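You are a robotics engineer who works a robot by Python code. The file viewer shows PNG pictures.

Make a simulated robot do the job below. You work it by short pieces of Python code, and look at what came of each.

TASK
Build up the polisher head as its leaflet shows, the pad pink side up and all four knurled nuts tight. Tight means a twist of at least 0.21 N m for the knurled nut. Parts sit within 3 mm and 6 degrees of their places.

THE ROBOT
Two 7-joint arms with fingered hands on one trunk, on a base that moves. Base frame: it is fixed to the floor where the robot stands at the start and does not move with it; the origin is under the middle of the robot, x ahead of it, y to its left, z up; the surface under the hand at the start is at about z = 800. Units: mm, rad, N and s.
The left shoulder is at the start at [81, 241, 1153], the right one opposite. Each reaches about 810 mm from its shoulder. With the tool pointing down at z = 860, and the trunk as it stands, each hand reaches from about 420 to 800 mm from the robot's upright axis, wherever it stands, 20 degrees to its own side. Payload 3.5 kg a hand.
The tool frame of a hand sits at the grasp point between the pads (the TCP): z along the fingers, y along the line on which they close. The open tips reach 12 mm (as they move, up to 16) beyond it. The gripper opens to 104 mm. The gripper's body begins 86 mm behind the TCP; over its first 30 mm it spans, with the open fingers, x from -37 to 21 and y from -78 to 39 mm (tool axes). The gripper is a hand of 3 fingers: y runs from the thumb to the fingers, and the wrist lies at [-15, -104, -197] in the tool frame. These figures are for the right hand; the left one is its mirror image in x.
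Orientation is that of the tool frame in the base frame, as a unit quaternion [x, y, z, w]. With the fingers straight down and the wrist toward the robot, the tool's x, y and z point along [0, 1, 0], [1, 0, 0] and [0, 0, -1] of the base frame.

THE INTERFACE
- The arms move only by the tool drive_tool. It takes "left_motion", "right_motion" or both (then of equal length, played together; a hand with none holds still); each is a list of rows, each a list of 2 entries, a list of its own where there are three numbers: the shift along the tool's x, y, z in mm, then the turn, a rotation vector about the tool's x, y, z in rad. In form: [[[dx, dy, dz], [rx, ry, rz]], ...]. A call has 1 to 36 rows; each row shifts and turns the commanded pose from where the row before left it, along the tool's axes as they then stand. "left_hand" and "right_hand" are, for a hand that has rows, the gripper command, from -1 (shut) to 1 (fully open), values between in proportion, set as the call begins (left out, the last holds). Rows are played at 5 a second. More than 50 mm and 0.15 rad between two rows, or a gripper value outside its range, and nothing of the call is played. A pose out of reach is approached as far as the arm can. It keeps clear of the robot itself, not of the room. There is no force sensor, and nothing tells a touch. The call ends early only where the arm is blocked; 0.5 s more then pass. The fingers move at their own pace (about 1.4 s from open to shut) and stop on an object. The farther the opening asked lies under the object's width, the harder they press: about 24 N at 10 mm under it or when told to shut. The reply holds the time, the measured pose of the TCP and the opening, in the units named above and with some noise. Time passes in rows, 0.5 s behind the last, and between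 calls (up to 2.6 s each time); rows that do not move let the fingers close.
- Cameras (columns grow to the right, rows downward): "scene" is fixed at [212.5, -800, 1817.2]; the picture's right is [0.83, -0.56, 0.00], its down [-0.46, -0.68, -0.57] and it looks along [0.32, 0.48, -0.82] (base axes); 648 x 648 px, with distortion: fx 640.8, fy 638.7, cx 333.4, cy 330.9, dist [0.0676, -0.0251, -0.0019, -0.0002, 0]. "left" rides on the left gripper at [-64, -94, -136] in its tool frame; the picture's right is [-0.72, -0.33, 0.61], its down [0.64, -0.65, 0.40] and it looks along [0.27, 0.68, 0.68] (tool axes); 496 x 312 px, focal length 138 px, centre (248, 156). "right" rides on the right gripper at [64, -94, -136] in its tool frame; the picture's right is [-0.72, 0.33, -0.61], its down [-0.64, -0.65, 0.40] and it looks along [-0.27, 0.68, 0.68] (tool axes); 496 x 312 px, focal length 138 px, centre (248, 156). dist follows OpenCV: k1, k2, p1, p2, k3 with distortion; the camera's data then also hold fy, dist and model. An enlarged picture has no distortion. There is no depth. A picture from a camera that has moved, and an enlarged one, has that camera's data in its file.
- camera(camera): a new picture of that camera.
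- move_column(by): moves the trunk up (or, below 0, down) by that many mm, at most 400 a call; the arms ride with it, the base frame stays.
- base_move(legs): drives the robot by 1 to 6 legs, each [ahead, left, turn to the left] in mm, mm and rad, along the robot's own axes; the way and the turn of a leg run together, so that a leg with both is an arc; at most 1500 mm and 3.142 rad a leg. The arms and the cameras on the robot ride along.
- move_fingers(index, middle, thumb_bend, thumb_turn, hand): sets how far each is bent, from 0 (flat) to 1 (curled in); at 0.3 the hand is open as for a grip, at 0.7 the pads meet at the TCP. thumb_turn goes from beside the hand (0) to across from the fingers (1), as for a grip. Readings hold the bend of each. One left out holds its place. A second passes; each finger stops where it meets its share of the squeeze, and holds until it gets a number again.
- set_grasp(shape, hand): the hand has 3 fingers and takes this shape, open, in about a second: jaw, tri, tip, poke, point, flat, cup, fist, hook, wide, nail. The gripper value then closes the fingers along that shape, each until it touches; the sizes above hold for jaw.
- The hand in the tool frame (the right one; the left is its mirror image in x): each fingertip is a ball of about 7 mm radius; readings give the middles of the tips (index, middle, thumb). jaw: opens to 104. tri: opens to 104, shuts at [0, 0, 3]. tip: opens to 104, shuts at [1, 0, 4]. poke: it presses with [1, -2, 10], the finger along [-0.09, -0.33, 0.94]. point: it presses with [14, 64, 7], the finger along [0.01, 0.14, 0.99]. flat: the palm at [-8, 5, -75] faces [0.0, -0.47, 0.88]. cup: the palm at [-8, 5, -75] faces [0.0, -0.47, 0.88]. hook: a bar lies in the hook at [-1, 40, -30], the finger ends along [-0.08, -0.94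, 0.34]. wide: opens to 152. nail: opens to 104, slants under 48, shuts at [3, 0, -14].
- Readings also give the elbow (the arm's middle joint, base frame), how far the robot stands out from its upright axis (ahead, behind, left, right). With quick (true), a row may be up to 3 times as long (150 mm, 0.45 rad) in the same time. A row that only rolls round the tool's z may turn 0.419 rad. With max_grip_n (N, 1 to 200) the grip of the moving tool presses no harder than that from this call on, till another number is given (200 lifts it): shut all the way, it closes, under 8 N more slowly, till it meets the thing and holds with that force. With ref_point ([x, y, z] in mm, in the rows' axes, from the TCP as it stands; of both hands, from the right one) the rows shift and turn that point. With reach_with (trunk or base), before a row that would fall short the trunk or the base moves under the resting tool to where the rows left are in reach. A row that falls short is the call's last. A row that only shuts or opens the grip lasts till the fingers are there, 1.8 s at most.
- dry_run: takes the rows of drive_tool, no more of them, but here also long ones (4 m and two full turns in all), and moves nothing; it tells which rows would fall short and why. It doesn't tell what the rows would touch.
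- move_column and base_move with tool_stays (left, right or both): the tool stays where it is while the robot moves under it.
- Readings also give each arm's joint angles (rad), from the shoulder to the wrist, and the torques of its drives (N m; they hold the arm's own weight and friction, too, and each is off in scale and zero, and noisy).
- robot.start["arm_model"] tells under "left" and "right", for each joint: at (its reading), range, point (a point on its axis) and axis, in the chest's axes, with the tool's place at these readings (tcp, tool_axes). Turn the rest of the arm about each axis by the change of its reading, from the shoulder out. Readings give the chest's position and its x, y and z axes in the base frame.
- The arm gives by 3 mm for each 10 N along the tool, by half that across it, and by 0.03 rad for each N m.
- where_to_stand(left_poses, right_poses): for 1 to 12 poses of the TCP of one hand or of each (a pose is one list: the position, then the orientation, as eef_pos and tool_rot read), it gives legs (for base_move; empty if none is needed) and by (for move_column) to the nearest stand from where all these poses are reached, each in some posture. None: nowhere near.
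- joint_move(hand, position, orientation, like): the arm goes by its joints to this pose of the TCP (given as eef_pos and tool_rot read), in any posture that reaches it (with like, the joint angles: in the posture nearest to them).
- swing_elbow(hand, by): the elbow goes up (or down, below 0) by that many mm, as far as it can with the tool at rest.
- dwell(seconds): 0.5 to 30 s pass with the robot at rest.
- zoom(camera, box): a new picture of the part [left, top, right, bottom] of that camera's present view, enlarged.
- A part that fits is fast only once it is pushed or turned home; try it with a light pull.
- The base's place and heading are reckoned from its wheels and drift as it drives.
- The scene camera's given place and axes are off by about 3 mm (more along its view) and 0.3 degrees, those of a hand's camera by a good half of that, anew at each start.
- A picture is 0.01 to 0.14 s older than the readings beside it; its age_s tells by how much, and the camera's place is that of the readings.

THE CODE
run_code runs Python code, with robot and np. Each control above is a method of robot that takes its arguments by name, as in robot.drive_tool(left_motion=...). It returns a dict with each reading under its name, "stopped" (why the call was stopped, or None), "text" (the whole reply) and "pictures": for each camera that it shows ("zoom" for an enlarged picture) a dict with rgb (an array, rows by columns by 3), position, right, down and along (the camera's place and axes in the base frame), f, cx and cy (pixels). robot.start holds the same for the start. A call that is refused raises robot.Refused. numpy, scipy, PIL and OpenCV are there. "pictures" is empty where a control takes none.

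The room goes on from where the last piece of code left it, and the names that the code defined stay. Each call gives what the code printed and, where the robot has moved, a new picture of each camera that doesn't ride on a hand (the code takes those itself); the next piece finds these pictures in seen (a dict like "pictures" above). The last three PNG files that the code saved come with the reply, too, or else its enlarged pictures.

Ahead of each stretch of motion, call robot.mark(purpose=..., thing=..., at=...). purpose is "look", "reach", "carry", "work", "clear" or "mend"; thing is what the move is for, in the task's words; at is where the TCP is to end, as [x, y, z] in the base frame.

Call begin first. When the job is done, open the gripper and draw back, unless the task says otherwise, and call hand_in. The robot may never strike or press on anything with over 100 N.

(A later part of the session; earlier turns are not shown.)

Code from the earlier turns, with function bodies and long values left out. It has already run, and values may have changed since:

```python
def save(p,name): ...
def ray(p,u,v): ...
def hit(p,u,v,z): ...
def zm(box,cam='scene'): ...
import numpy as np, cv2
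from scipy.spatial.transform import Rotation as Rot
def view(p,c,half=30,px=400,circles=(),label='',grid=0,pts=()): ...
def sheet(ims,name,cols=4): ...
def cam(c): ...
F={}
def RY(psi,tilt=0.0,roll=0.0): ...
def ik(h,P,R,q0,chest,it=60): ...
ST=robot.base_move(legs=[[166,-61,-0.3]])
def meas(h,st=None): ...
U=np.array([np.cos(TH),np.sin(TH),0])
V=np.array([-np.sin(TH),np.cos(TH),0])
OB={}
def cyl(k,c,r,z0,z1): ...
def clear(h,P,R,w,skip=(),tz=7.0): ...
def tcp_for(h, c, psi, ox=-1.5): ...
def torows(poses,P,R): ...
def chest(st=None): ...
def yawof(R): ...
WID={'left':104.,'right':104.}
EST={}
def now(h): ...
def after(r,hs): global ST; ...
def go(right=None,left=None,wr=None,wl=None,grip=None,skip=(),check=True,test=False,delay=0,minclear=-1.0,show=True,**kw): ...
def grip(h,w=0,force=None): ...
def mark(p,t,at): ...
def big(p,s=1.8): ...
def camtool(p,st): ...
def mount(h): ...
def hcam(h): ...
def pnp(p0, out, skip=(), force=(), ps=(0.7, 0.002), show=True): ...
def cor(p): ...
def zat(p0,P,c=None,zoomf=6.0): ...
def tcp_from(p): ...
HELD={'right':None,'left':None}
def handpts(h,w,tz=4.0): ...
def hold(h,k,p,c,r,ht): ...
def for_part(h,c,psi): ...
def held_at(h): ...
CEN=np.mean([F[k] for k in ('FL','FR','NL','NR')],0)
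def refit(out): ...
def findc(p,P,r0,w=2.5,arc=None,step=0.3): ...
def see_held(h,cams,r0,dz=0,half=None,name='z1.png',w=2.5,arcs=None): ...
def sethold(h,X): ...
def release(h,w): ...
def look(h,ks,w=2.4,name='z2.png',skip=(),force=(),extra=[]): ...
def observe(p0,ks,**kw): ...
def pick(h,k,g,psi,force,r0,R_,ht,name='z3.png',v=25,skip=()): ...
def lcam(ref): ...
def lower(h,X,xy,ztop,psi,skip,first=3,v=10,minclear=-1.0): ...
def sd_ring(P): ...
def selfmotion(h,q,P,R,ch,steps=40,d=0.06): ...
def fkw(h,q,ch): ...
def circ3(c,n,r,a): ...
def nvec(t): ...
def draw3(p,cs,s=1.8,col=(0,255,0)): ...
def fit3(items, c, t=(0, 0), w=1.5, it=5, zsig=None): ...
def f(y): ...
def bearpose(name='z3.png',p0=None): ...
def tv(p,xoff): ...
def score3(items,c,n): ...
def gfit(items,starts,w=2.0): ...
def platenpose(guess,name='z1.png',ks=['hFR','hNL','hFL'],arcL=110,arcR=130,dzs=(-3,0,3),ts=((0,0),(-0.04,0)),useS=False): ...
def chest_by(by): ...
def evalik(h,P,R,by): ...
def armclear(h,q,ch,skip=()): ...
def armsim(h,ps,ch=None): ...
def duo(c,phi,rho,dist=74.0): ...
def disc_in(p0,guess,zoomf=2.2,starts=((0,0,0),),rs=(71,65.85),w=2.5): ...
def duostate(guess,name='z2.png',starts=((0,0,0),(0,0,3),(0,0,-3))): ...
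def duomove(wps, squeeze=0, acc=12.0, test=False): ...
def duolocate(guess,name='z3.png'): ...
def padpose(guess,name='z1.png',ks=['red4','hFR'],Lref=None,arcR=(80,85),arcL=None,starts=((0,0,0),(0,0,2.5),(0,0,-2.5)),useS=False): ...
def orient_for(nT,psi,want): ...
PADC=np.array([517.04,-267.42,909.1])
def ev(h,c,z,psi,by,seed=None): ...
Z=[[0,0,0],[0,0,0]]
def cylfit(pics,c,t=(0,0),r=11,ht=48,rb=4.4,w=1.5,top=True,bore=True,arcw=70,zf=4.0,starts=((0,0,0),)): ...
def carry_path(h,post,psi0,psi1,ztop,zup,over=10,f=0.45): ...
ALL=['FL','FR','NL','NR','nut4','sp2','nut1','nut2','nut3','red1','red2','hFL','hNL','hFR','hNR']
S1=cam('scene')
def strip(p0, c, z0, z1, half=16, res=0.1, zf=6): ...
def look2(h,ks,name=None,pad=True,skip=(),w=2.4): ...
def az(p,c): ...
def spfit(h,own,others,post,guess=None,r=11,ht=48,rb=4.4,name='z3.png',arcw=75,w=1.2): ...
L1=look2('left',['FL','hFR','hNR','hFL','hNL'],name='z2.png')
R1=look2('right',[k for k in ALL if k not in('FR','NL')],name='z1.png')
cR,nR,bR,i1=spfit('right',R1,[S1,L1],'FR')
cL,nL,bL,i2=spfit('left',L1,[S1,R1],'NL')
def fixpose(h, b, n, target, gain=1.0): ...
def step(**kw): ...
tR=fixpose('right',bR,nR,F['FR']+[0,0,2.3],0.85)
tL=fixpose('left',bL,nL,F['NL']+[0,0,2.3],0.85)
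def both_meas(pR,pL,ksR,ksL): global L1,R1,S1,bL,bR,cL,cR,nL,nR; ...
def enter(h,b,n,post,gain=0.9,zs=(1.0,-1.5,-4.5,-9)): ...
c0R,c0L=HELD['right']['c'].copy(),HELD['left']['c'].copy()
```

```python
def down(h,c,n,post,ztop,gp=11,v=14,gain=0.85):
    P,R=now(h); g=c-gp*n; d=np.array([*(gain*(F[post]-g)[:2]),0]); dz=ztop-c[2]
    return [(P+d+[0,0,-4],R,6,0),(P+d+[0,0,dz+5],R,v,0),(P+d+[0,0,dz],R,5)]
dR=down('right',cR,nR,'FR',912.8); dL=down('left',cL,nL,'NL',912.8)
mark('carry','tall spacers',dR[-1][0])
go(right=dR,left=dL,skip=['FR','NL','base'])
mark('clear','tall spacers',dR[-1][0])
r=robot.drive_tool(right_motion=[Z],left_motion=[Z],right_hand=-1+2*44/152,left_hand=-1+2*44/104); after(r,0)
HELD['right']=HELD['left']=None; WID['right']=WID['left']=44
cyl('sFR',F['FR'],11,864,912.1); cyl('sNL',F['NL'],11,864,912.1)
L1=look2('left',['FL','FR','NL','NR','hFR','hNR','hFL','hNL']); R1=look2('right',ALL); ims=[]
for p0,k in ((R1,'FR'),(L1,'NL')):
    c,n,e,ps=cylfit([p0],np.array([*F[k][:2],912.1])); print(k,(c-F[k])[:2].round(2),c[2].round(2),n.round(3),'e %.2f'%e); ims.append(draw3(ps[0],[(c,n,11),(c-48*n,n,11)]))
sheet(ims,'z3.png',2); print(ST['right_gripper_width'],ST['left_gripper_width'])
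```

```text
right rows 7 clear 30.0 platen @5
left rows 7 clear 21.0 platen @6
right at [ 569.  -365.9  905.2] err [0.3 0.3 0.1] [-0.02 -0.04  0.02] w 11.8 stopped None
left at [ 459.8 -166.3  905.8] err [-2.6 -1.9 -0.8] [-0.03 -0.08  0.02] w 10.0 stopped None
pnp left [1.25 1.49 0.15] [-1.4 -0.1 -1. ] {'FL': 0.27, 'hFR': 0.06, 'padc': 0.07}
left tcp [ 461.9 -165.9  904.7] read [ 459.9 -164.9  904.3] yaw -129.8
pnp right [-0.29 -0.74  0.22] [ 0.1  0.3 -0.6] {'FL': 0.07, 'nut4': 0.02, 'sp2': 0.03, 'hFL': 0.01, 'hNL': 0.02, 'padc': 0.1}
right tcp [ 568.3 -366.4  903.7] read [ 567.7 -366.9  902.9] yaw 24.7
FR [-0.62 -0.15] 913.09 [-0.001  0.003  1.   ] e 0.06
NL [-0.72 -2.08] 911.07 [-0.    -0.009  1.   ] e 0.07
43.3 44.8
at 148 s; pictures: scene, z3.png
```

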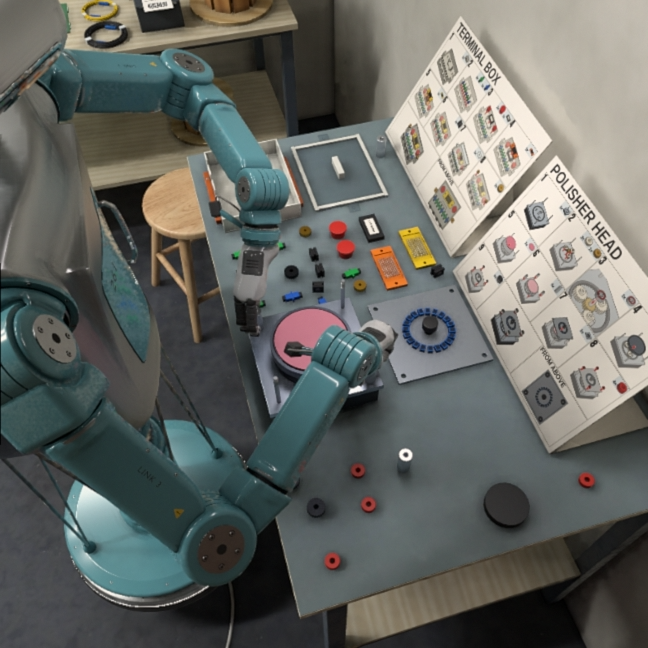

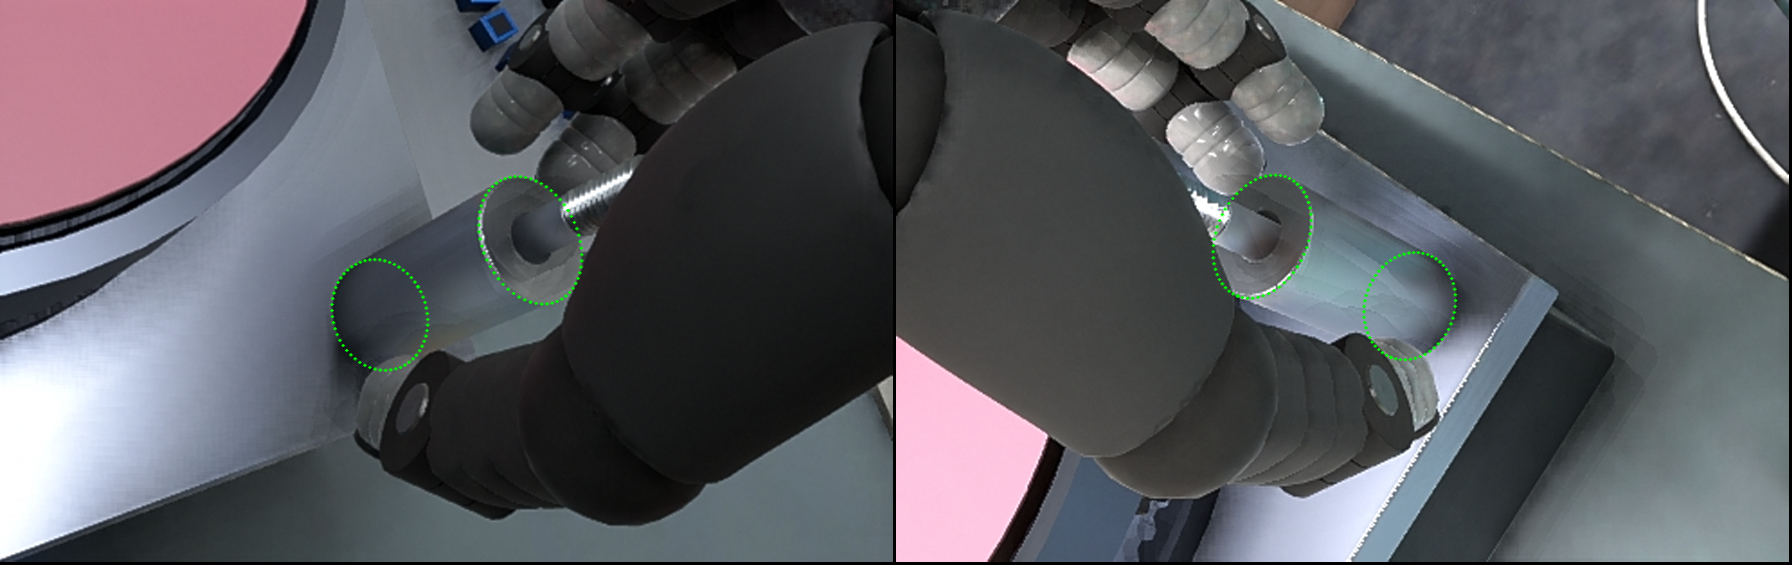

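```python
qr=np.array(ST['right_joint angles']); ql=np.array(ST['left_joint angles']); print(qr,ql,ST['chest position'],chest_by(105)[0])
rng=range(-80,101,20)
for by in (105,0,-50,-100,-150):
    for h,k,z in [('left','sp4',839),('right','red4',793)]:
        print(by,h,k,z,' '.join('%d:%s'%(p,ev(h,F[k],z,p,by)) for p in rng))
KN=np.array([747.8,-318.1,838.5])
for by in (105,0,-100):
    for h,c,z in [('left',KN,832),('left',CEN,978),('right',KN,832),('right',CEN,978),('left',F['FL'],990),('right',F['NR'],990)]:
        print(by,h,np.round(c[:2]),z,' '.join('%d:%s'%(p,ev(h,c,z,p,by)) for p in (range(-140,21,20) if h=='left' else range(-20,141,20))))
```

```text
[ 0.532  0.588 -0.609  1.887  0.771 -1.189 -0.023] [ 1.14   0.557 -1.508  1.925  1.515 -0.99  -0.738] [187.6, -94.5, 1260.9] [ 186.8331945   -96.07428095 1261.5       ]
105 left sp4 839 -80:X173 -60:X136 -40:X106 -20:X111 0:X61 20:X62 40:X79 60:X106 80:X137 100:X179
105 right red4 793 -80:X150 -60:X131 -40:X124 -20:X191 0:X145 20:X173 40:X216 60:X252 80:X279 100:X308
0 left sp4 839 -80:X111 -60:X76 -40:X106 -20:X17 0:0.43 20:0.43 40:X15 60:X41 80:X79 100:X121
0 right red4 793 -80:X86 -60:X59 -40:X52 -20:X56 0:X76 20:X107 40:X143 60:X182 80:X218 100:X248
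-50 left sp4 839 -80:X95 -60:X76 -40:X21 -20:0.56 0:0.77 20:0.77 40:0.57 60:X18 80:X54 100:X95
-50 right red4 793 -80:X59 -60:X30 -40:X23 -20:X30 0:X49 20:X80 40:X118 60:X157 80:X194 100:X225
-100 left sp4 839 -80:X78 -60:X36 -40:0.27 -20:0.78 0:0.92 20:0.76 40:0.59 60:0.35 80:X41 100:X77
-100 right red4 793 -80:X38 -60:X7 -40:0.38 -20:X2 0:X31 20:X57 40:X96 60:X137 80:X174 100:X205
-150 left sp4 839 -80:X63 -60:X29 -40:0.57 -20:0.85 0:0.79 20:0.63 40:0.47 60:0.32 80:X26 100:X62
-150 right red4 793 -80:X13 -60:0.55 -40:0.69 -20:0.61 0:X7 20:X40 40:X81 60:X121 80:X157 100:X196
105 left [ 748. -318.] 832 -140:X144 -120:X113 -100:X86 -80:X62 -60:X28 -40:X94 -20:X29 0:X134 20:X156
105 left [ 518. -268.] 978 -140:0.57 -120:0.67 -100:0.73 -80:0.60 -60:0.54 -40:0.37 -20:0.11 0:0.06 20:0.07
105 right [ 748. -318.] 832 -20:0.31 0:0.40 20:0.40 40:X18 60:X46 80:X82 100:X121 120:X152 140:X184
105 right [ 518. -268.] 978 -20:0.04 0:0.24 20:0.26 40:0.35 60:0.48 80:0.60 100:0.49 120:0.36 140:0.24
105 left [ 618. -215.] 990 -140:0.57 -120:0.77 -100:0.87 -80:0.77 -60:0.66 -40:0.60 -20:0.33 0:0.04 20:0.07
105 right [ 417. -320.] 990 -20:X100 0:X116 20:X84 40:X17 60:0.12 80:0.26 100:0.39 120:0.37 140:0.26
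0 left [ 748. -318.] 832 -140:X85 -120:X49 -100:X14 -80:0.40 -60:0.46 -40:0.43 -20:0.33 0:0.18 20:X53
0 left [ 518. -268.] 978 -140:0.60 -120:0.68 -100:0.57 -80:0.46 -60:0.40 -40:0.25 -20:0.15 0:0.13 20:0.14
0 right [ 748. -318.] 832 -20:0.49 0:0.57 20:0.61 40:0.59 60:0.49 80:X20 100:X58 120:X92 140:X117
0 right [ 518. -268.] 978 -20:0.14 0:0.09 20:0.11 40:0.19 60:0.32 80:0.47 100:0.41 120:0.30 140:0.22
0 left [ 618. -215.] 990 -140:0.49 -120:0.67 -100:0.76 -80:0.61 -60:0.51 -40:0.45 -20:0.21 0:0.13 20:0.12
0 right [ 417. -320.] 990 -20:X182 0:X204 20:X173 40:X103 60:X22 80:0.12 100:0.25 120:0.29 140:0.22
-100 left [ 748. -318.] 832 -140:X46 -120:X9 -100:0.44 -80:0.55 -60:0.57 -40:0.52 -20:0.42 0:0.28 20:0.11
-100 left [ 518. -268.] 978 -140:0.55 -120:0.65 -100:0.56 -80:0.46 -60:0.42 -40:0.28 -20:0.21 0:0.17 20:0.16
-100 right [ 748. -318.] 832 -20:0.34 0:0.52 20:0.64 40:0.67 60:0.60 80:0.46 100:X16 120:X54 140:X90
-100 right [ 518. -268.] 978 -20:0.17 0:0.11 20:0.12 40:0.19 60:0.31 80:0.42 100:0.34 120:0.26 140:0.17
-100 left [ 618. -215.] 990 -140:0.39 -120:0.55 -100:0.65 -80:0.60 -60:0.51 -40:0.37 -20:0.21 0:0.17 20:0.13
-100 right [ 417. -320.] 990 -20:X104 0:X123 20:X106 40:X60 60:0.02 80:0.14 100:0.26 120:0.24 140:0.17
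at 148 s; pictures: none, as the robot has not moved
```

```python
print(ST['stands out'],ST['chest position'],ST['chest axes'],ST['robot x, y, heading'], robot.start['stands out'], robot.start['chest position'])
z=zm([0,150,330,620]); sheet([big(L1),big(R1)],'z1.png',2); save(z,'z2.png')
```

```text
[537.0, 240.0, 435.0, 470.0] [187.6, -94.5, 1260.9] [[0.9508, -0.297, -0.0876], [0.2982, 0.9545, 0.0], [0.0836, -0.0261, 0.9962]] [156.1, -86.5, -0.3] [561.0, 240.0, 310.0, 603.0] [61.8, 0.3, 1156.5]
at 148 s; pictures: z1.png, z2.png
```

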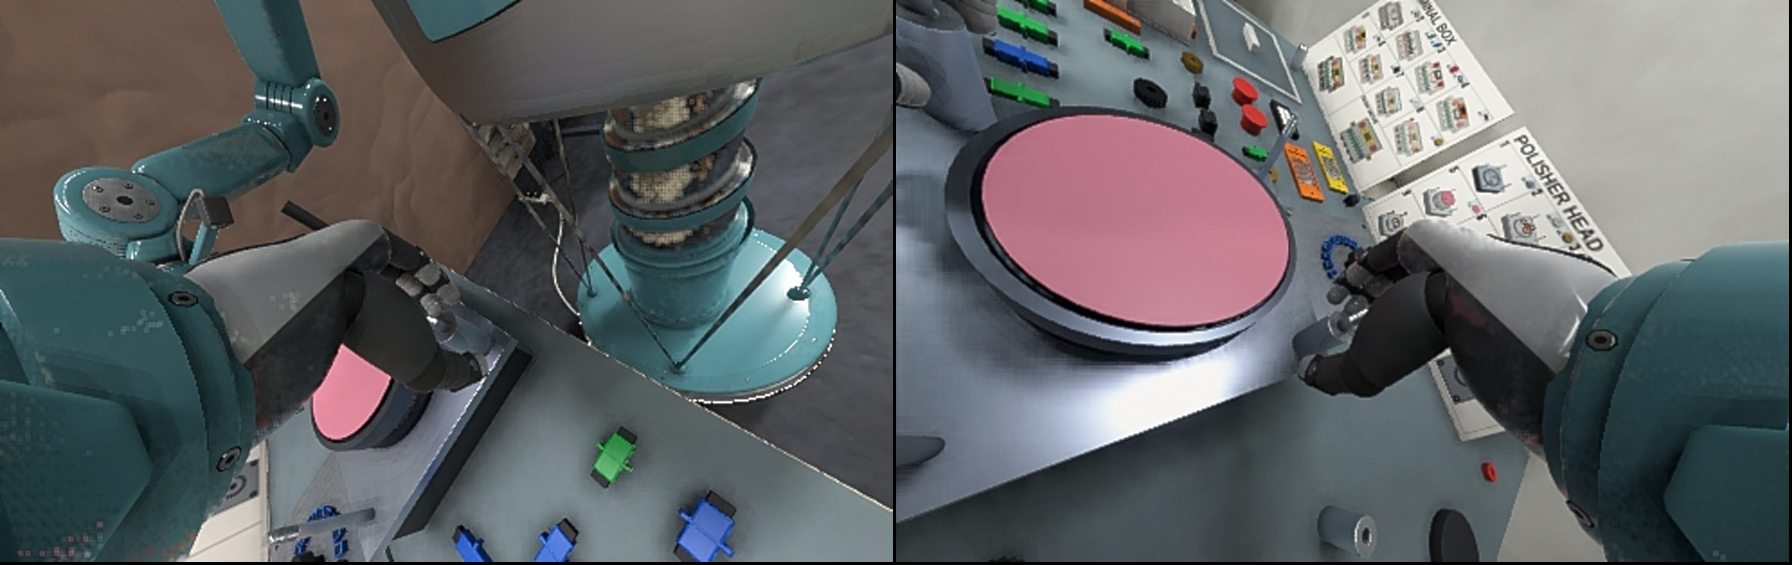

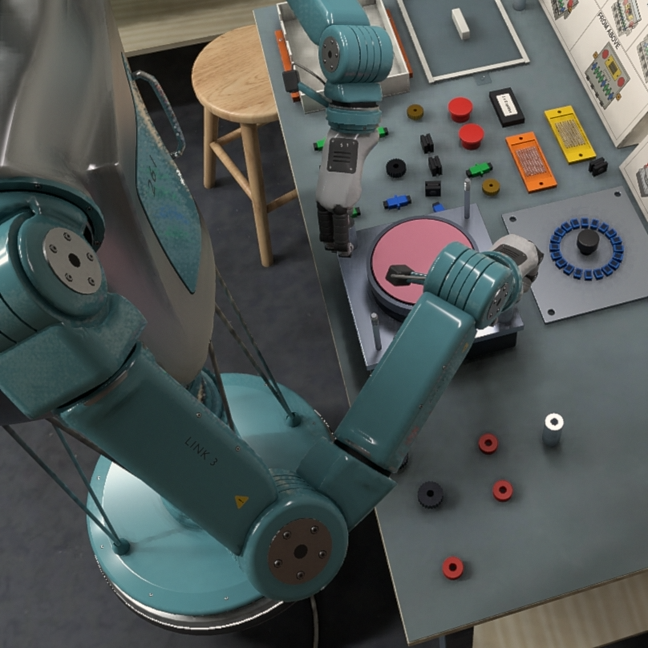

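```python
zp=z if 'rgb' in z else z['pictures']['zoom']
B0=np.array([156.1,-86.5,0]); cp,cR=chest()
def sag(p,u,v):
    d=ray(p,u,v); t=((B0-p['position'])@V)/(d@V); return p['position']+t*d
for uv in [(130,60),(170,160),(200,225),(215,290),(212,340),(195,290)]:
    X=sag(zp,*uv); loc=cR.T@(X-cp); X2=chest_by(-130)[0]+chest_by(-130)[1]@loc
    print(uv,'now ahead %.0f z %.0f'%((X-B0)@U,X[2]),'at -130: ahead %.0f z %.0f'%((X2-B0)@U,X2[2]))
for uv in [(262,60),(408,640)]: print('table edge ahead',((hit(zp,*uv,799)-B0)@U).round(0))
for h,c,z_,psi,seed in [('left',F['sp4'],839,0,ql),('left',F['FL'],904,-70,ql),('left',KN,832,-70,ql),('left',CEN,945,-70,ql),('right',F['sp2'],839,60,qr),('right',F['NR'],904,105,qr),('right',F['NR'],990,105,qr),('right',F['red4'],793,-40,qr)]:
    for by in (-45,-130):
        r=ik(h,np.array([c[0],c[1],z_]),RY(psi),seed,chest_by(by)); print(h,np.round(c[:2]),by,'err %.1f m %.2f'%(r[1],r[2]),r[0].round(2),'elbow',fkw(h,r[0],chest_by(by))[2].round(0),armclear(h,r[0],chest_by(by)))
```

```text
(130, 60) now ahead 155 z 1252 at -130: ahead 217 z 995
(170, 160) now ahead 155 z 1113 at -130: ahead 191 z 859
(200, 225) now ahead 159 z 998 at -130: ahead 173 z 745
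(215, 290) now ahead 147 z 865 at -130: ahead 136 z 616
(212, 340) now ahead 117 z 750 at -130: ahead 85 z 509
(195, 290) now ahead 124 z 875 at -130: ahead 115 z 630
table edge ahead 273.0
table edge ahead 276.0
left [974. 150.] -45 err 0.0 m 0.74 [ 1.49  0.74 -1.18  0.78  1.07 -0.94  0.37] elbow [ 595.  221. 1050.] (np.float64(159.6218752572506), 'sp4')
left [974. 150.] -130 err 0.0 m 0.84 [ 1.65  0.87 -1.12  1.03  1.04 -1.17  0.44] elbow [606. 250. 992.] (np.float64(159.6220230600345), 'sp4')
left [ 618. -215.] -45 err 0.0 m 0.50 [ 1.51  0.54 -1.29  2.01  1.11 -1.23  0.52] elbow [ 610.  162. 1044.] (np.float64(135.9511371865177), 'FL')
left [ 618. -215.] -130 err 0.0 m 0.45 [ 1.78  0.53 -1.21  2.07  1.31 -1.35  0.6 ] elbow [ 640.  150. 1013.] (np.float64(135.95181645057846), 'FL')
left [ 748. -318.] -45 err 0.0 m 0.51 [ 1.49  0.11 -1.32  1.05  1.24 -0.96 -0.03] elbow [ 599.   34. 1029.] (np.float64(78.84467389791045), 'FL')
left [ 748. -318.] -130 err 0.0 m 0.58 [ 1.69  0.18 -1.29  1.25  1.27 -1.12  0.12] elbow [634.  45. 982.] (np.float64(78.32258221996412), 'FL')
left [ 518. -268.] -45 err 0.0 m 0.39 [ 1.63  0.27 -1.31  2.12  1.06 -1.43  0.88] elbow [ 616.   78. 1069.] (np.float64(148.99829649647432), 'NL')
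left [ 518. -268.] -130 err 0.0 m 0.40 [ 1.93  0.23 -1.2   2.11  1.31 -1.49  0.95] elbow [ 637.   62. 1056.] (np.float64(147.7687560564298), 'NL')
right [ 543. -509.] -45 err 0.0 m 0.58 [ 0.87  0.97 -0.54  1.69  1.63 -1.43 -0.9 ] elbow [ 230. -612.  978.] (np.float64(144.51904900066674), 'red3')
right [ 543. -509.] -130 err 0.0 m 0.46 [ 1.07  1.05 -0.48  1.83  1.75 -1.55 -0.74] elbow [ 248. -634.  925.] (np.float64(103.96647372596257), 'red3')
right [ 417. -320.] -45 err 0.0 m 0.23 [ 1.09  0.85 -0.79  2.28  1.87 -1.58 -0.8 ] elbow [ 281. -601.  987.] (np.float64(133.10042834257015), 'red3')
right [ 417. -320.] -130 err 0.0 m 0.18 [ 1.38  0.81 -0.68  2.33  2.11 -1.65 -0.57] elbow [ 334. -609.  940.] (np.float64(76.7859946451529), 'red3')
right [ 417. -320.] -45 err 0.0 m 0.27 [ 1.34  0.8  -0.72  2.24  2.09 -1.67 -0.64] elbow [ 317. -600. 1030.] (np.float64(166.53966322774778), 'red3')
right [ 417. -320.] -130 err 0.0 m 0.28 [ 1.64  0.72 -0.64  2.19  2.3  -1.73 -0.43] elbow [ 369. -599.  994.] (np.float64(128.29113494261247), 'red3')
right [ 776. -695.] -45 err 24.5 m 0.05 [ 1.54  0.23 -0.6   0.09  0.45 -0.77  0.3 ] elbow [ 439. -483. 1060.] (np.float64(123.74277506625984), 'pad')
right [ 776. -695.] -130 err 0.0 m 0.61 [ 1.51  0.39 -0.49  0.64  0.37 -1.19  0.37] elbow [ 431. -530.  951.] (np.float64(79.53090650227219), 'sp2')
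at 148 s; pictures: none, as the robot has not moved
```

```python
PR,_=now('right'); PL,_=now('left')
gR=tcp_for('right',[*F['sp2'][:2],1030],60,-2.2); gL=tcp_for('left',[*F['sp4'][:2],1030],5,-2.2)
pR=[(PR+[0,0,72],RY(24.7),30,14),(gR,RY(60),40)]
pL=[(PL+[0,0,72],RY(-129.8),30,14),(np.array([640,-20,1025.]),RY(-75),46,120),(gL,RY(5),46)]
go(right=pR,left=pL,test=True)
```

```text
right rows 23 clear 11.3 sFR @1
left rows 23 clear 10.4 sNL @0
left hand would fall short: row 22, 23 (row 22: the arm is stretched; short by 5.0 mm and 0.017 rad; the last pose is in reach with the trunk moved by -50.0 mm; with reach_with the robot looks for a place from which the rows are in reach)
left fingertips at the last pose, as now bent (base frame): [[1003.0, 144.0, 1026.0], [1001.0, 161.0, 1026.0], [944.0, 145.0, 1027.0]]
right fingertips at the last pose, as now bent (base frame): [[551.0, -481.0, 1027.0], [566.0, -490.0, 1027.0], [527.0, -535.0, 1028.0]]
at 148 s; pictures: scene
```

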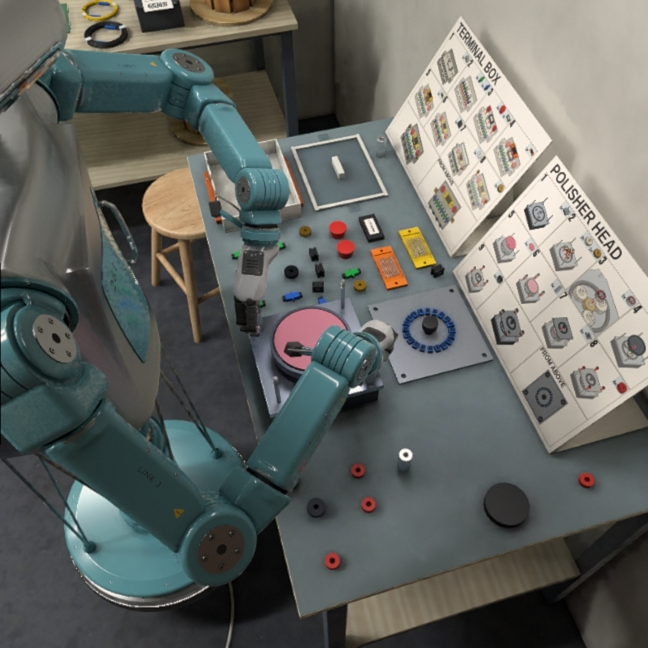

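```python
gL=np.array([925,135,1060.])
pL=[(PL+[0,0,72],RY(-129.8),30,14),(np.array([640,-20,1035.]),RY(-75),46,120),(gL,RY(0),46)]
print(clear('left',gL-[0,0,150],RY(0),44),clear('right',gR-[0,0,150],RY(60),44))
mark('reach','tall spacers',gR-[0,0,150])
go(right=pR,left=pL)
r=robot.move_column(by=-150); after(r,0); EST.clear(); BY=-45
print(r['stopped'],meas('right')[0],meas('left')[0],yawof(meas('right')[1]),yawof(meas('left')[1]),ST['right_elbow'],ST['left_elbow'],ST['chest position'],chest_by(-45)[0],ST['right_joint angles'],ST['left_joint angles'])
R1=look2('right',ALL,name='z1.png'); L1=look2('left',['sp4','hFL','hNL','hFR','hNR','nut4'],name='z2.png',pad=False)
sheet([big(R1),big(L1)],'z3.png',2)
```

```text
(np.float64(52.542138169741605), 'sp4') (np.float64(27.873687348241184), 'sp2')
right rows 22 clear 11.3 sFR @1
left rows 22 clear 10.4 sNL @0
right at [ 542.2 -509.6 1030.1] err [ 1.4 -1.5  0.1] [ 0.33 -0.09 -0.02] w 43.8 stopped None
left at [ 924.2  134.7 1059.5] err [-0.8 -0.3 -0.5] [ 0.   -0.16 -0.  ] w 45.2 stopped None
None [ 540.3 -509.2  881.6] [924.8 135.4 910.5] 59.8714330772524 -0.0009170094089725521 [247.5, -600.0, 961.5] [574.9, 256.1, 1017.0] [231.4, -108.9, 1111.0] [ 227.21884618 -108.6555821  1111.5       ] [0.862, 0.873, -0.314, 1.747, 1.567, -1.641, -0.82] [1.274, 0.82, -0.637, 1.274, 0.761, -1.372, 0.464]
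pnp right [-0.85 -1.05  1.4 ] [ 0.8  0.2 -1.3] {'sp2': 0.08, 'nut1': 0.11, 'nut2': 0.09, 'nut3': 0.07, 'red1': 0.17, 'red2': 0.07, 'hNR': 0.16, 'padc': 0.62}
right tcp [ 540.3 -509.5  882.1] read [ 540.3 -509.2  881.6] yaw 59.9
pnp left [-0.27 -0.08 -0.22] [-0.5  0.6 -0.1] {'sp4': 0.03}
left tcp [924.4 136.2 911.6] read [924.8 135.4 910.5] yaw -0.1
at 155 s; pictures: scene, z1.png, z2.png, z3.png
```

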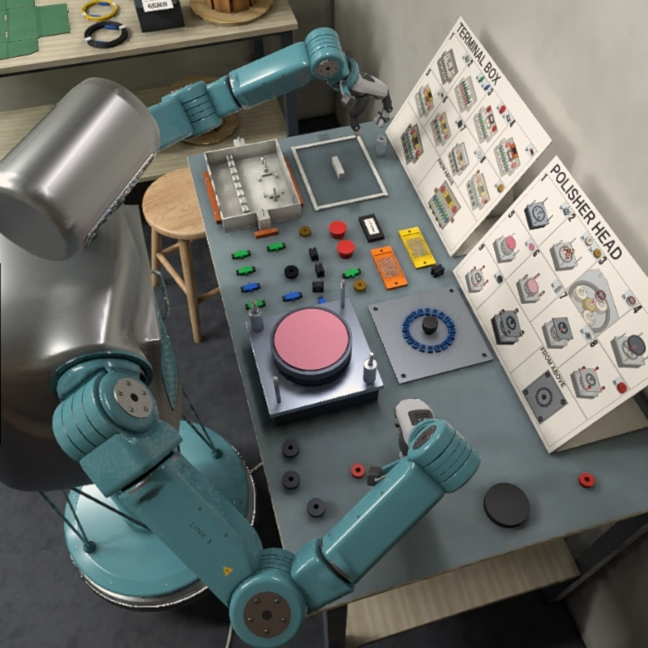

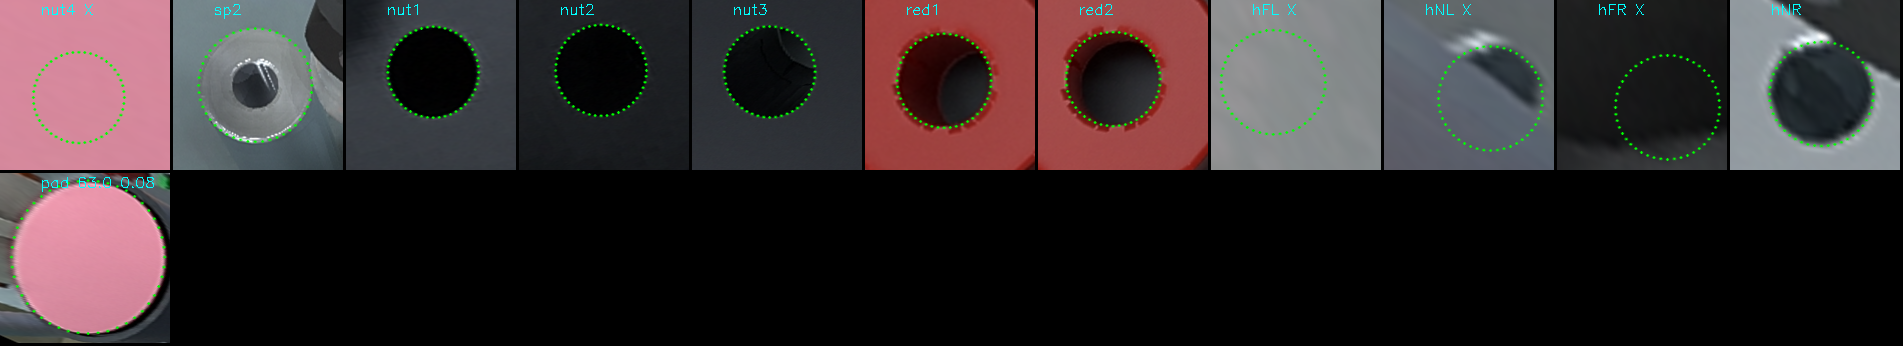

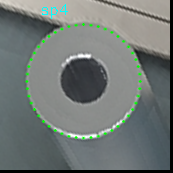

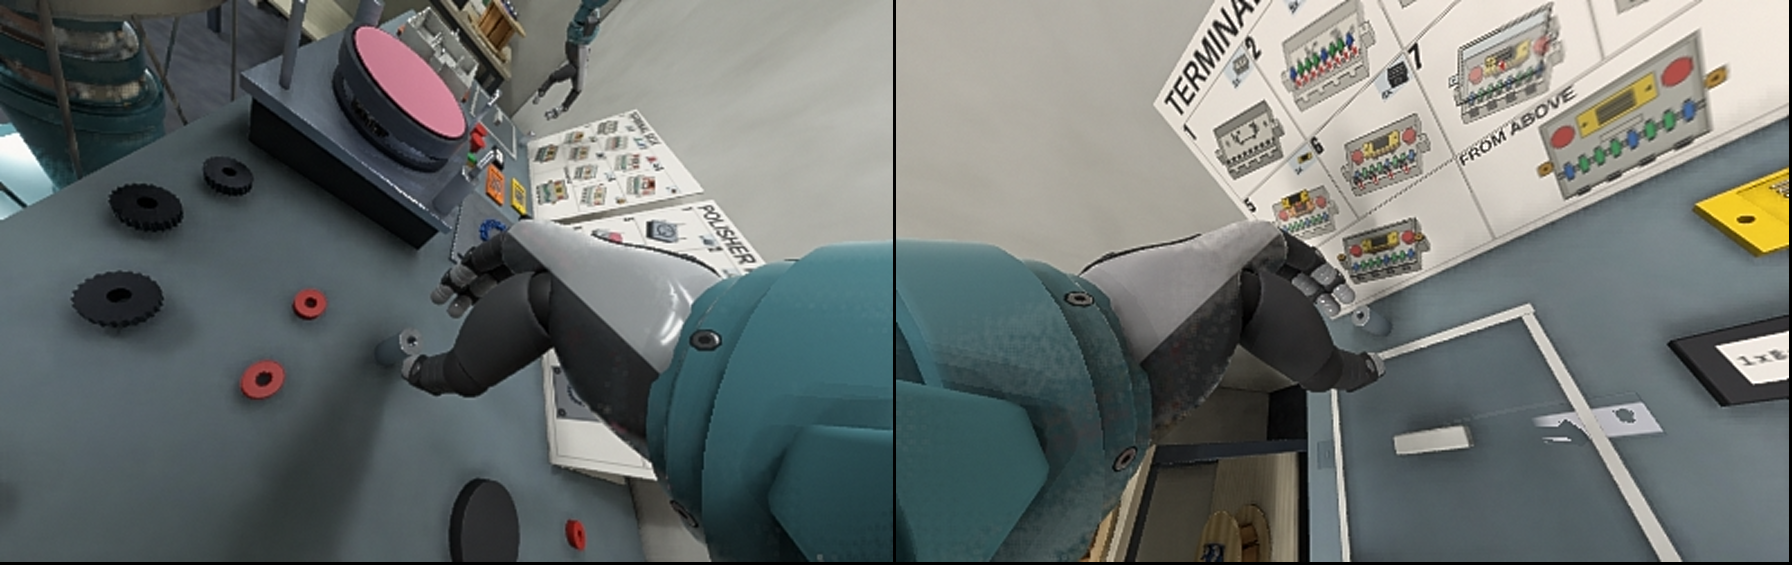

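```python
gR=tcp_for('right',[*F['sp2'][:2],839],60,-2.2); gL=tcp_for('left',[*F['sp4'][:2],839],3,-2.2)
mark('reach','tall spacers',gR)
go(right=[(gR,RY(60),10)],left=[(gL+[0,0,36],RY(3),22,12),(gL,RY(3),12)],skip=['sp2','sp4'])
R1=look2('right',['sp2','nut1','nut2','nut3','red1','red2','hNR'],name='z1.png',pad=False); L1=look2('left',['sp4'],name='z2.png',pad=False); ims=[]
for h,k,p0 in (('right','sp2',R1),('left','sp4',L1)):
    c,n,e,ps=cylfit([p0],F[k]); P,R=now(h)
    print(h,c.round(2),n.round(3),'e %.2f'%e,'tool',(R.T@(c-P)).round(2),(R.T@(F[k]-P)).round(2)); ims.append(draw3(ps[0],[(c,n,11),(c,n,4.4),(c-48*n,n,11)]))
sheet(ims,'z3.png',2); print(ST['right_elbow'],ST['left_elbow'])
```

```text
right rows 7 clear 58.7 red2 @6
left rows 7 clear 20.5 lid @6
right at [ 542.  -506.7  838.1] err [ 1.2  1.4 -0.9] [ 0.39  0.13 -0.02] w 43.8 stopped None
left at [973.8 148.2 838. ] err [-0.1  0.1 -1. ] [ 0.09 -0.24  0.24] w 45.2 stopped None
pnp right [-0.25 -0.26  0.35] [ 0.3 -0.1  1. ] {'sp2': 0.58, 'nut1': 0.1, 'nut2': 0.04, 'nut3': 0.06, 'red1': 0.13, 'red2': 0.08, 'hNR': 0.03}
right tcp [ 541.5 -507.4  837.8] read [ 542.  -506.7  838.1] yaw 60.0
pnp left [-0.38 -0.15 -0.36] [-0.4  0.6 -0.1] {'sp4': 0.04}
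left tcp [974.4 148.9 837.4] read [973.8 148.2 838. ] yaw 3.2
right [ 542.86 -509.09  847.  ] [-0.007  0.008  1.   ] e 0.06 tool [-1.95 -0.75 -9.21] [-1.84 -0.92 -9.2 ]
left [974.09 151.15 846.02] [-0.001  0.001  1.   ] e 0.06 tool [ 2.31 -0.19 -8.59] [ 1.5  -0.56 -9.56]
[238.3, -595.2, 944.7] [592.6, 206.6, 1009.8]
at 157 s; pictures: scene, z1.png, z2.png, z3.png
```

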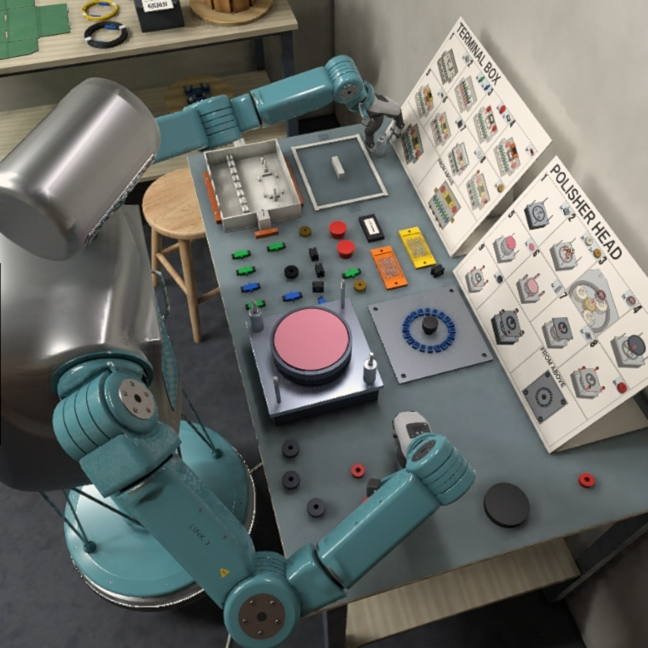

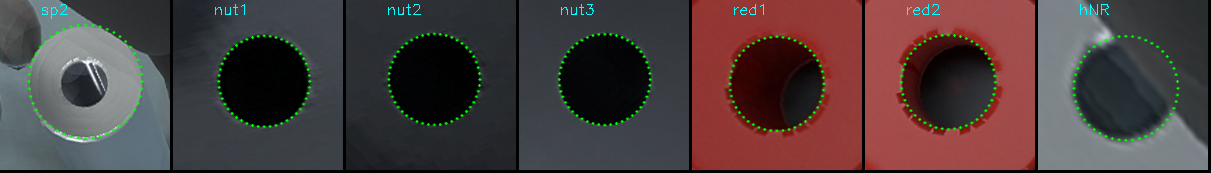

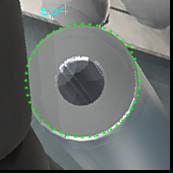

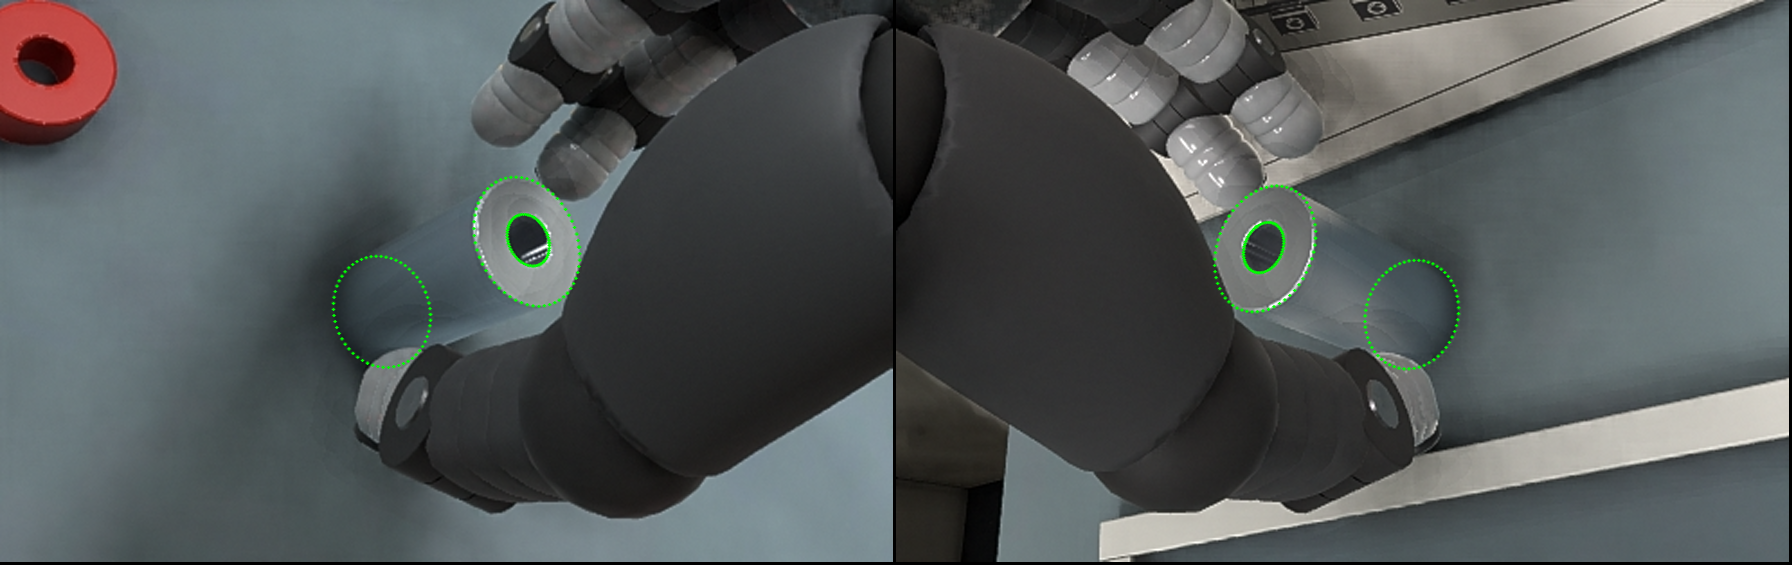

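```python
mark('reach','tall spacers',gR)
r=robot.drive_tool(right_motion=[Z],left_motion=[Z],right_hand=-1,left_hand=-1,max_grip_n=14); after(r,0); EST.clear()
print(ST['right_fingertips'],ST['left_fingertips'],ST['right_gripper_width'],ST['left_gripper_width'],ST['clock'])
R1=look2('right',['nut1','nut2','nut3','red1','red2'],pad=False); L1=look2('left',['hFL'],pad=False); ims=[]
for h,k,p0 in (('right','sp2',R1),('left','sp4',L1)):
    c,n,e,ps=cylfit([p0],F[k],starts=((0,0,0),(1,0,0),(0,1,0),(-1,0,0),(0,-1,0))); P,R=now(h)
    print(h,c.round(2),n.round(3),'e %.2f'%e,'tool',(R.T@(c-P)).round(2)); ims.append(draw3(ps[0],[(c,n,11),(c,n,4.4),(c-48*n,n,11)]))
    HELD[h]=dict(k=k,c=R.T@(c-P),r=11,h=48); OB.pop(k); WID[h]=22
sheet(ims,'z3.png',2)
pR=carry_path('right',F['NR'],60,105,996,975,f=0.2); pR[1]=pR[1][:3]+(60,)
c0=held_at('left'); c1=np.array([*F['FL'][:2],996])
pL=[for_part('left',c0+[0,0,14],3)+(14,6),for_part('left',c0+[-25,8,100],3)+(40,50),for_part('left',c1+[60,60,18],-60)+(46,50),for_part('left',c1+[0,0,12],-70)+(25,8),for_part('left',c1,-70)+(8,)]
go(right=pR,left=pL,test=True)
```

```text
[[6.0, 10.7, 3.8], [-11.0, 11.8, 2.8], [-0.2, -16.8, 2.5]] [[-5.5, 12.9, 3.9], [10.1, 14.2, 3.8], [-0.9, -16.4, 3.0]] 14.0 15.3 159.2
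pnp right [-0.2  -0.26  0.36] [-0.2 -0.4  0.2] {'nut1': 0.01, 'nut2': 0.05, 'nut3': 0.06, 'red1': 0.1, 'red2': 0.02}
right tcp [ 541.2 -507.7  837.6] read [ 541.7 -507.   837.9] yaw 60.0
pnp left [0. 0. 0.] [0. 0. 0.] {}
left tcp [974.8 149.  838.3] read [973.7 148.2 838.5] yaw 3.2
right [ 543.83 -509.28  846.71] [-0.001  0.012  1.   ] e 0.06 tool [-3.   -0.   -9.16]
left [976.63 151.55 846.66] [ 0.047 -0.002  0.999] e 0.06 tool [ 2.52  2.04 -8.33]
right rows 18 clear 4.9 NR @17
left rows 18 clear 4.9 FL @17
every row is in reach
left fingertips at the last pose, as now bent (base frame): [[611.0, -228.0, 983.0], [628.0, -223.0, 983.0], [606.0, -199.0, 985.0]]
right fingertips at the last pose, as now bent (base frame): [[406.0, -312.0, 983.0], [422.0, -307.0, 984.0], [419.0, -338.0, 984.0]]
at 159 s; pictures: scene, z3.png
```

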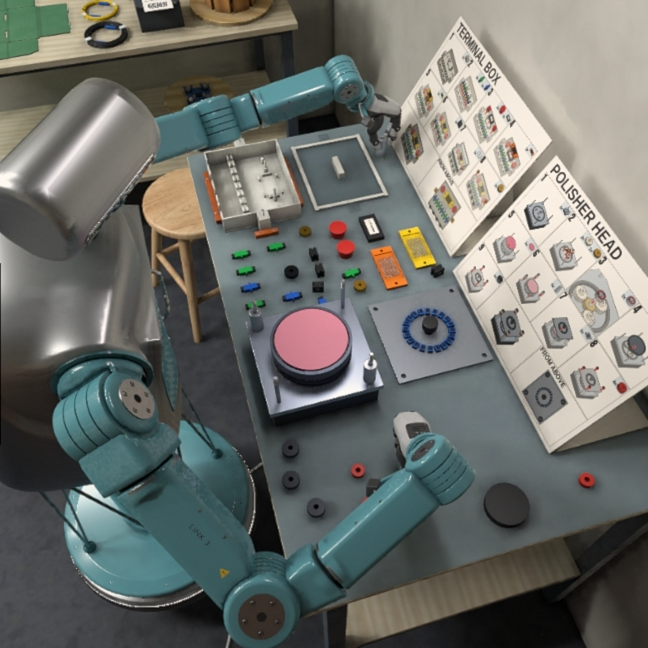

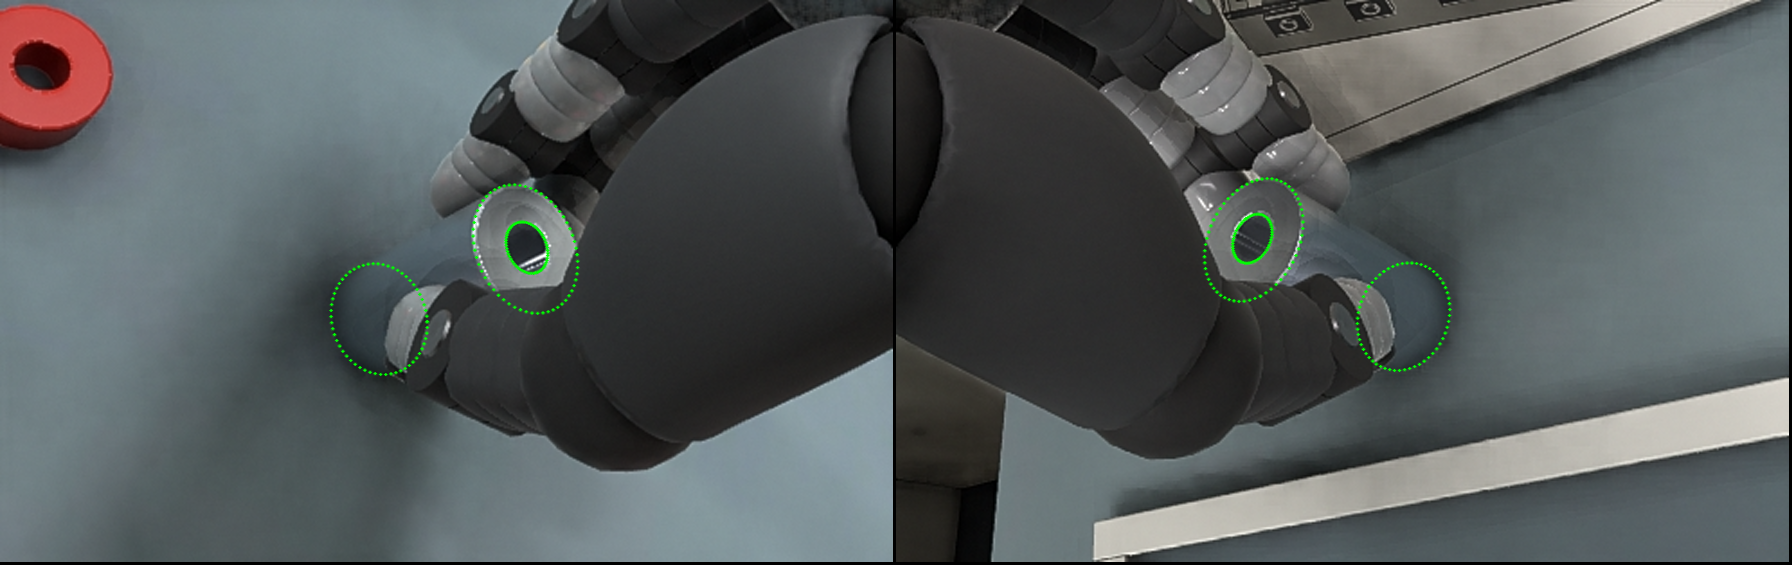

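```python
mark('carry','tall spacers',pR[-1][0])
go(right=pR,left=pL); print(ST['right_elbow'],ST['left_elbow'],ST['right_joint angles'],ST['left_joint angles'])
ALL=['FL','FR','NL','NR','nut4','nut1','nut2','nut3','red1','red2','hFL','hNL','hFR','hNR']
kR=[k for k in ALL if k not in('FL','NR')]
L1=look2('left',kR,name='z2.png'); R1=look2('right',kR,name='z1.png'); S1=cam('scene'); ims=[]
for p0,k in ((R1,'NR'),(S1,'NR'),(L1,'NR'),(L1,'FL'),(S1,'FL'),(R1,'FL')):
    try:
        I,s,z,t,p=strip(p0,F[k],915,975,zf=4 if p0['cam']!='scene' else 6)
        I=np.clip(I,0,255).astype(np.uint8).copy()
        for x in (-11,-3.7,3.7,11): I[::12,int(round((x+16)/0.1))]=(0,255,0)
        ims.append(I); print(p0['cam'],k,t.round(2))
    except Exception as e: print(p0['cam'],k,'fail',e)
sheet(ims,'z3.png',6)
```

```text
right rows 18 clear 4.9 NR @17
left rows 18 clear 4.9 FL @17
right at [ 414.3 -320.8  988.5] err [-0.3  0.2  1.7] [-0.01  0.11  0.17] w 12.7 stopped None
left at [ 613.5 -212.7  986.8] err [-1.2  1.1 -0.9] [-0.34 -0.06 -0.3 ] w 12.6 stopped None
[323.4, -591.6, 1004.8] [609.7, 109.8, 1010.0] [1.25, 0.735, -0.602, 2.269, 2.066, -1.752, -0.581] [1.379, 0.339, -0.819, 2.012, 1.101, -1.682, 0.415]
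pnp left [ 0.02  0.63 -0.09] [-0.7  0.7  0.1] {'FR': 2.19, 'NL': 0.08, 'nut2': 0.03, 'nut3': 0.03, 'red1': 0.06, 'red2': 0.06, 'hNL': 0.08, 'hNR': 0.05, 'padc': 0.12}
left tcp [ 614.7 -212.3  987.8] read [ 613.5 -212.7  986.8] yaw -70.3
pnp right [-0.09 -0.73  0.22] [ 1.  -0.6  0.1] {'FR': 0.09, 'nut1': 0.03, 'nut2': 0.03, 'nut3': 0.05, 'hNL': 0.12, 'padc': 0.11}
right tcp [ 414.6 -321.6  988.3] read [ 414.3 -320.8  988.5] yaw 105.0
right NR [ 0.94 -0.34  0.  ]
scene NR [ 0.92 -0.4   0.  ]
left NR [-0.86  0.51  0.  ]
left FL [-0.6 -0.8  0. ]
scene FL [ 0.82 -0.57  0.  ]
right FL [ 0.66 -0.75  0.  ]
at 163 s; pictures: scene, z2.png, z1.png, z3.png
```

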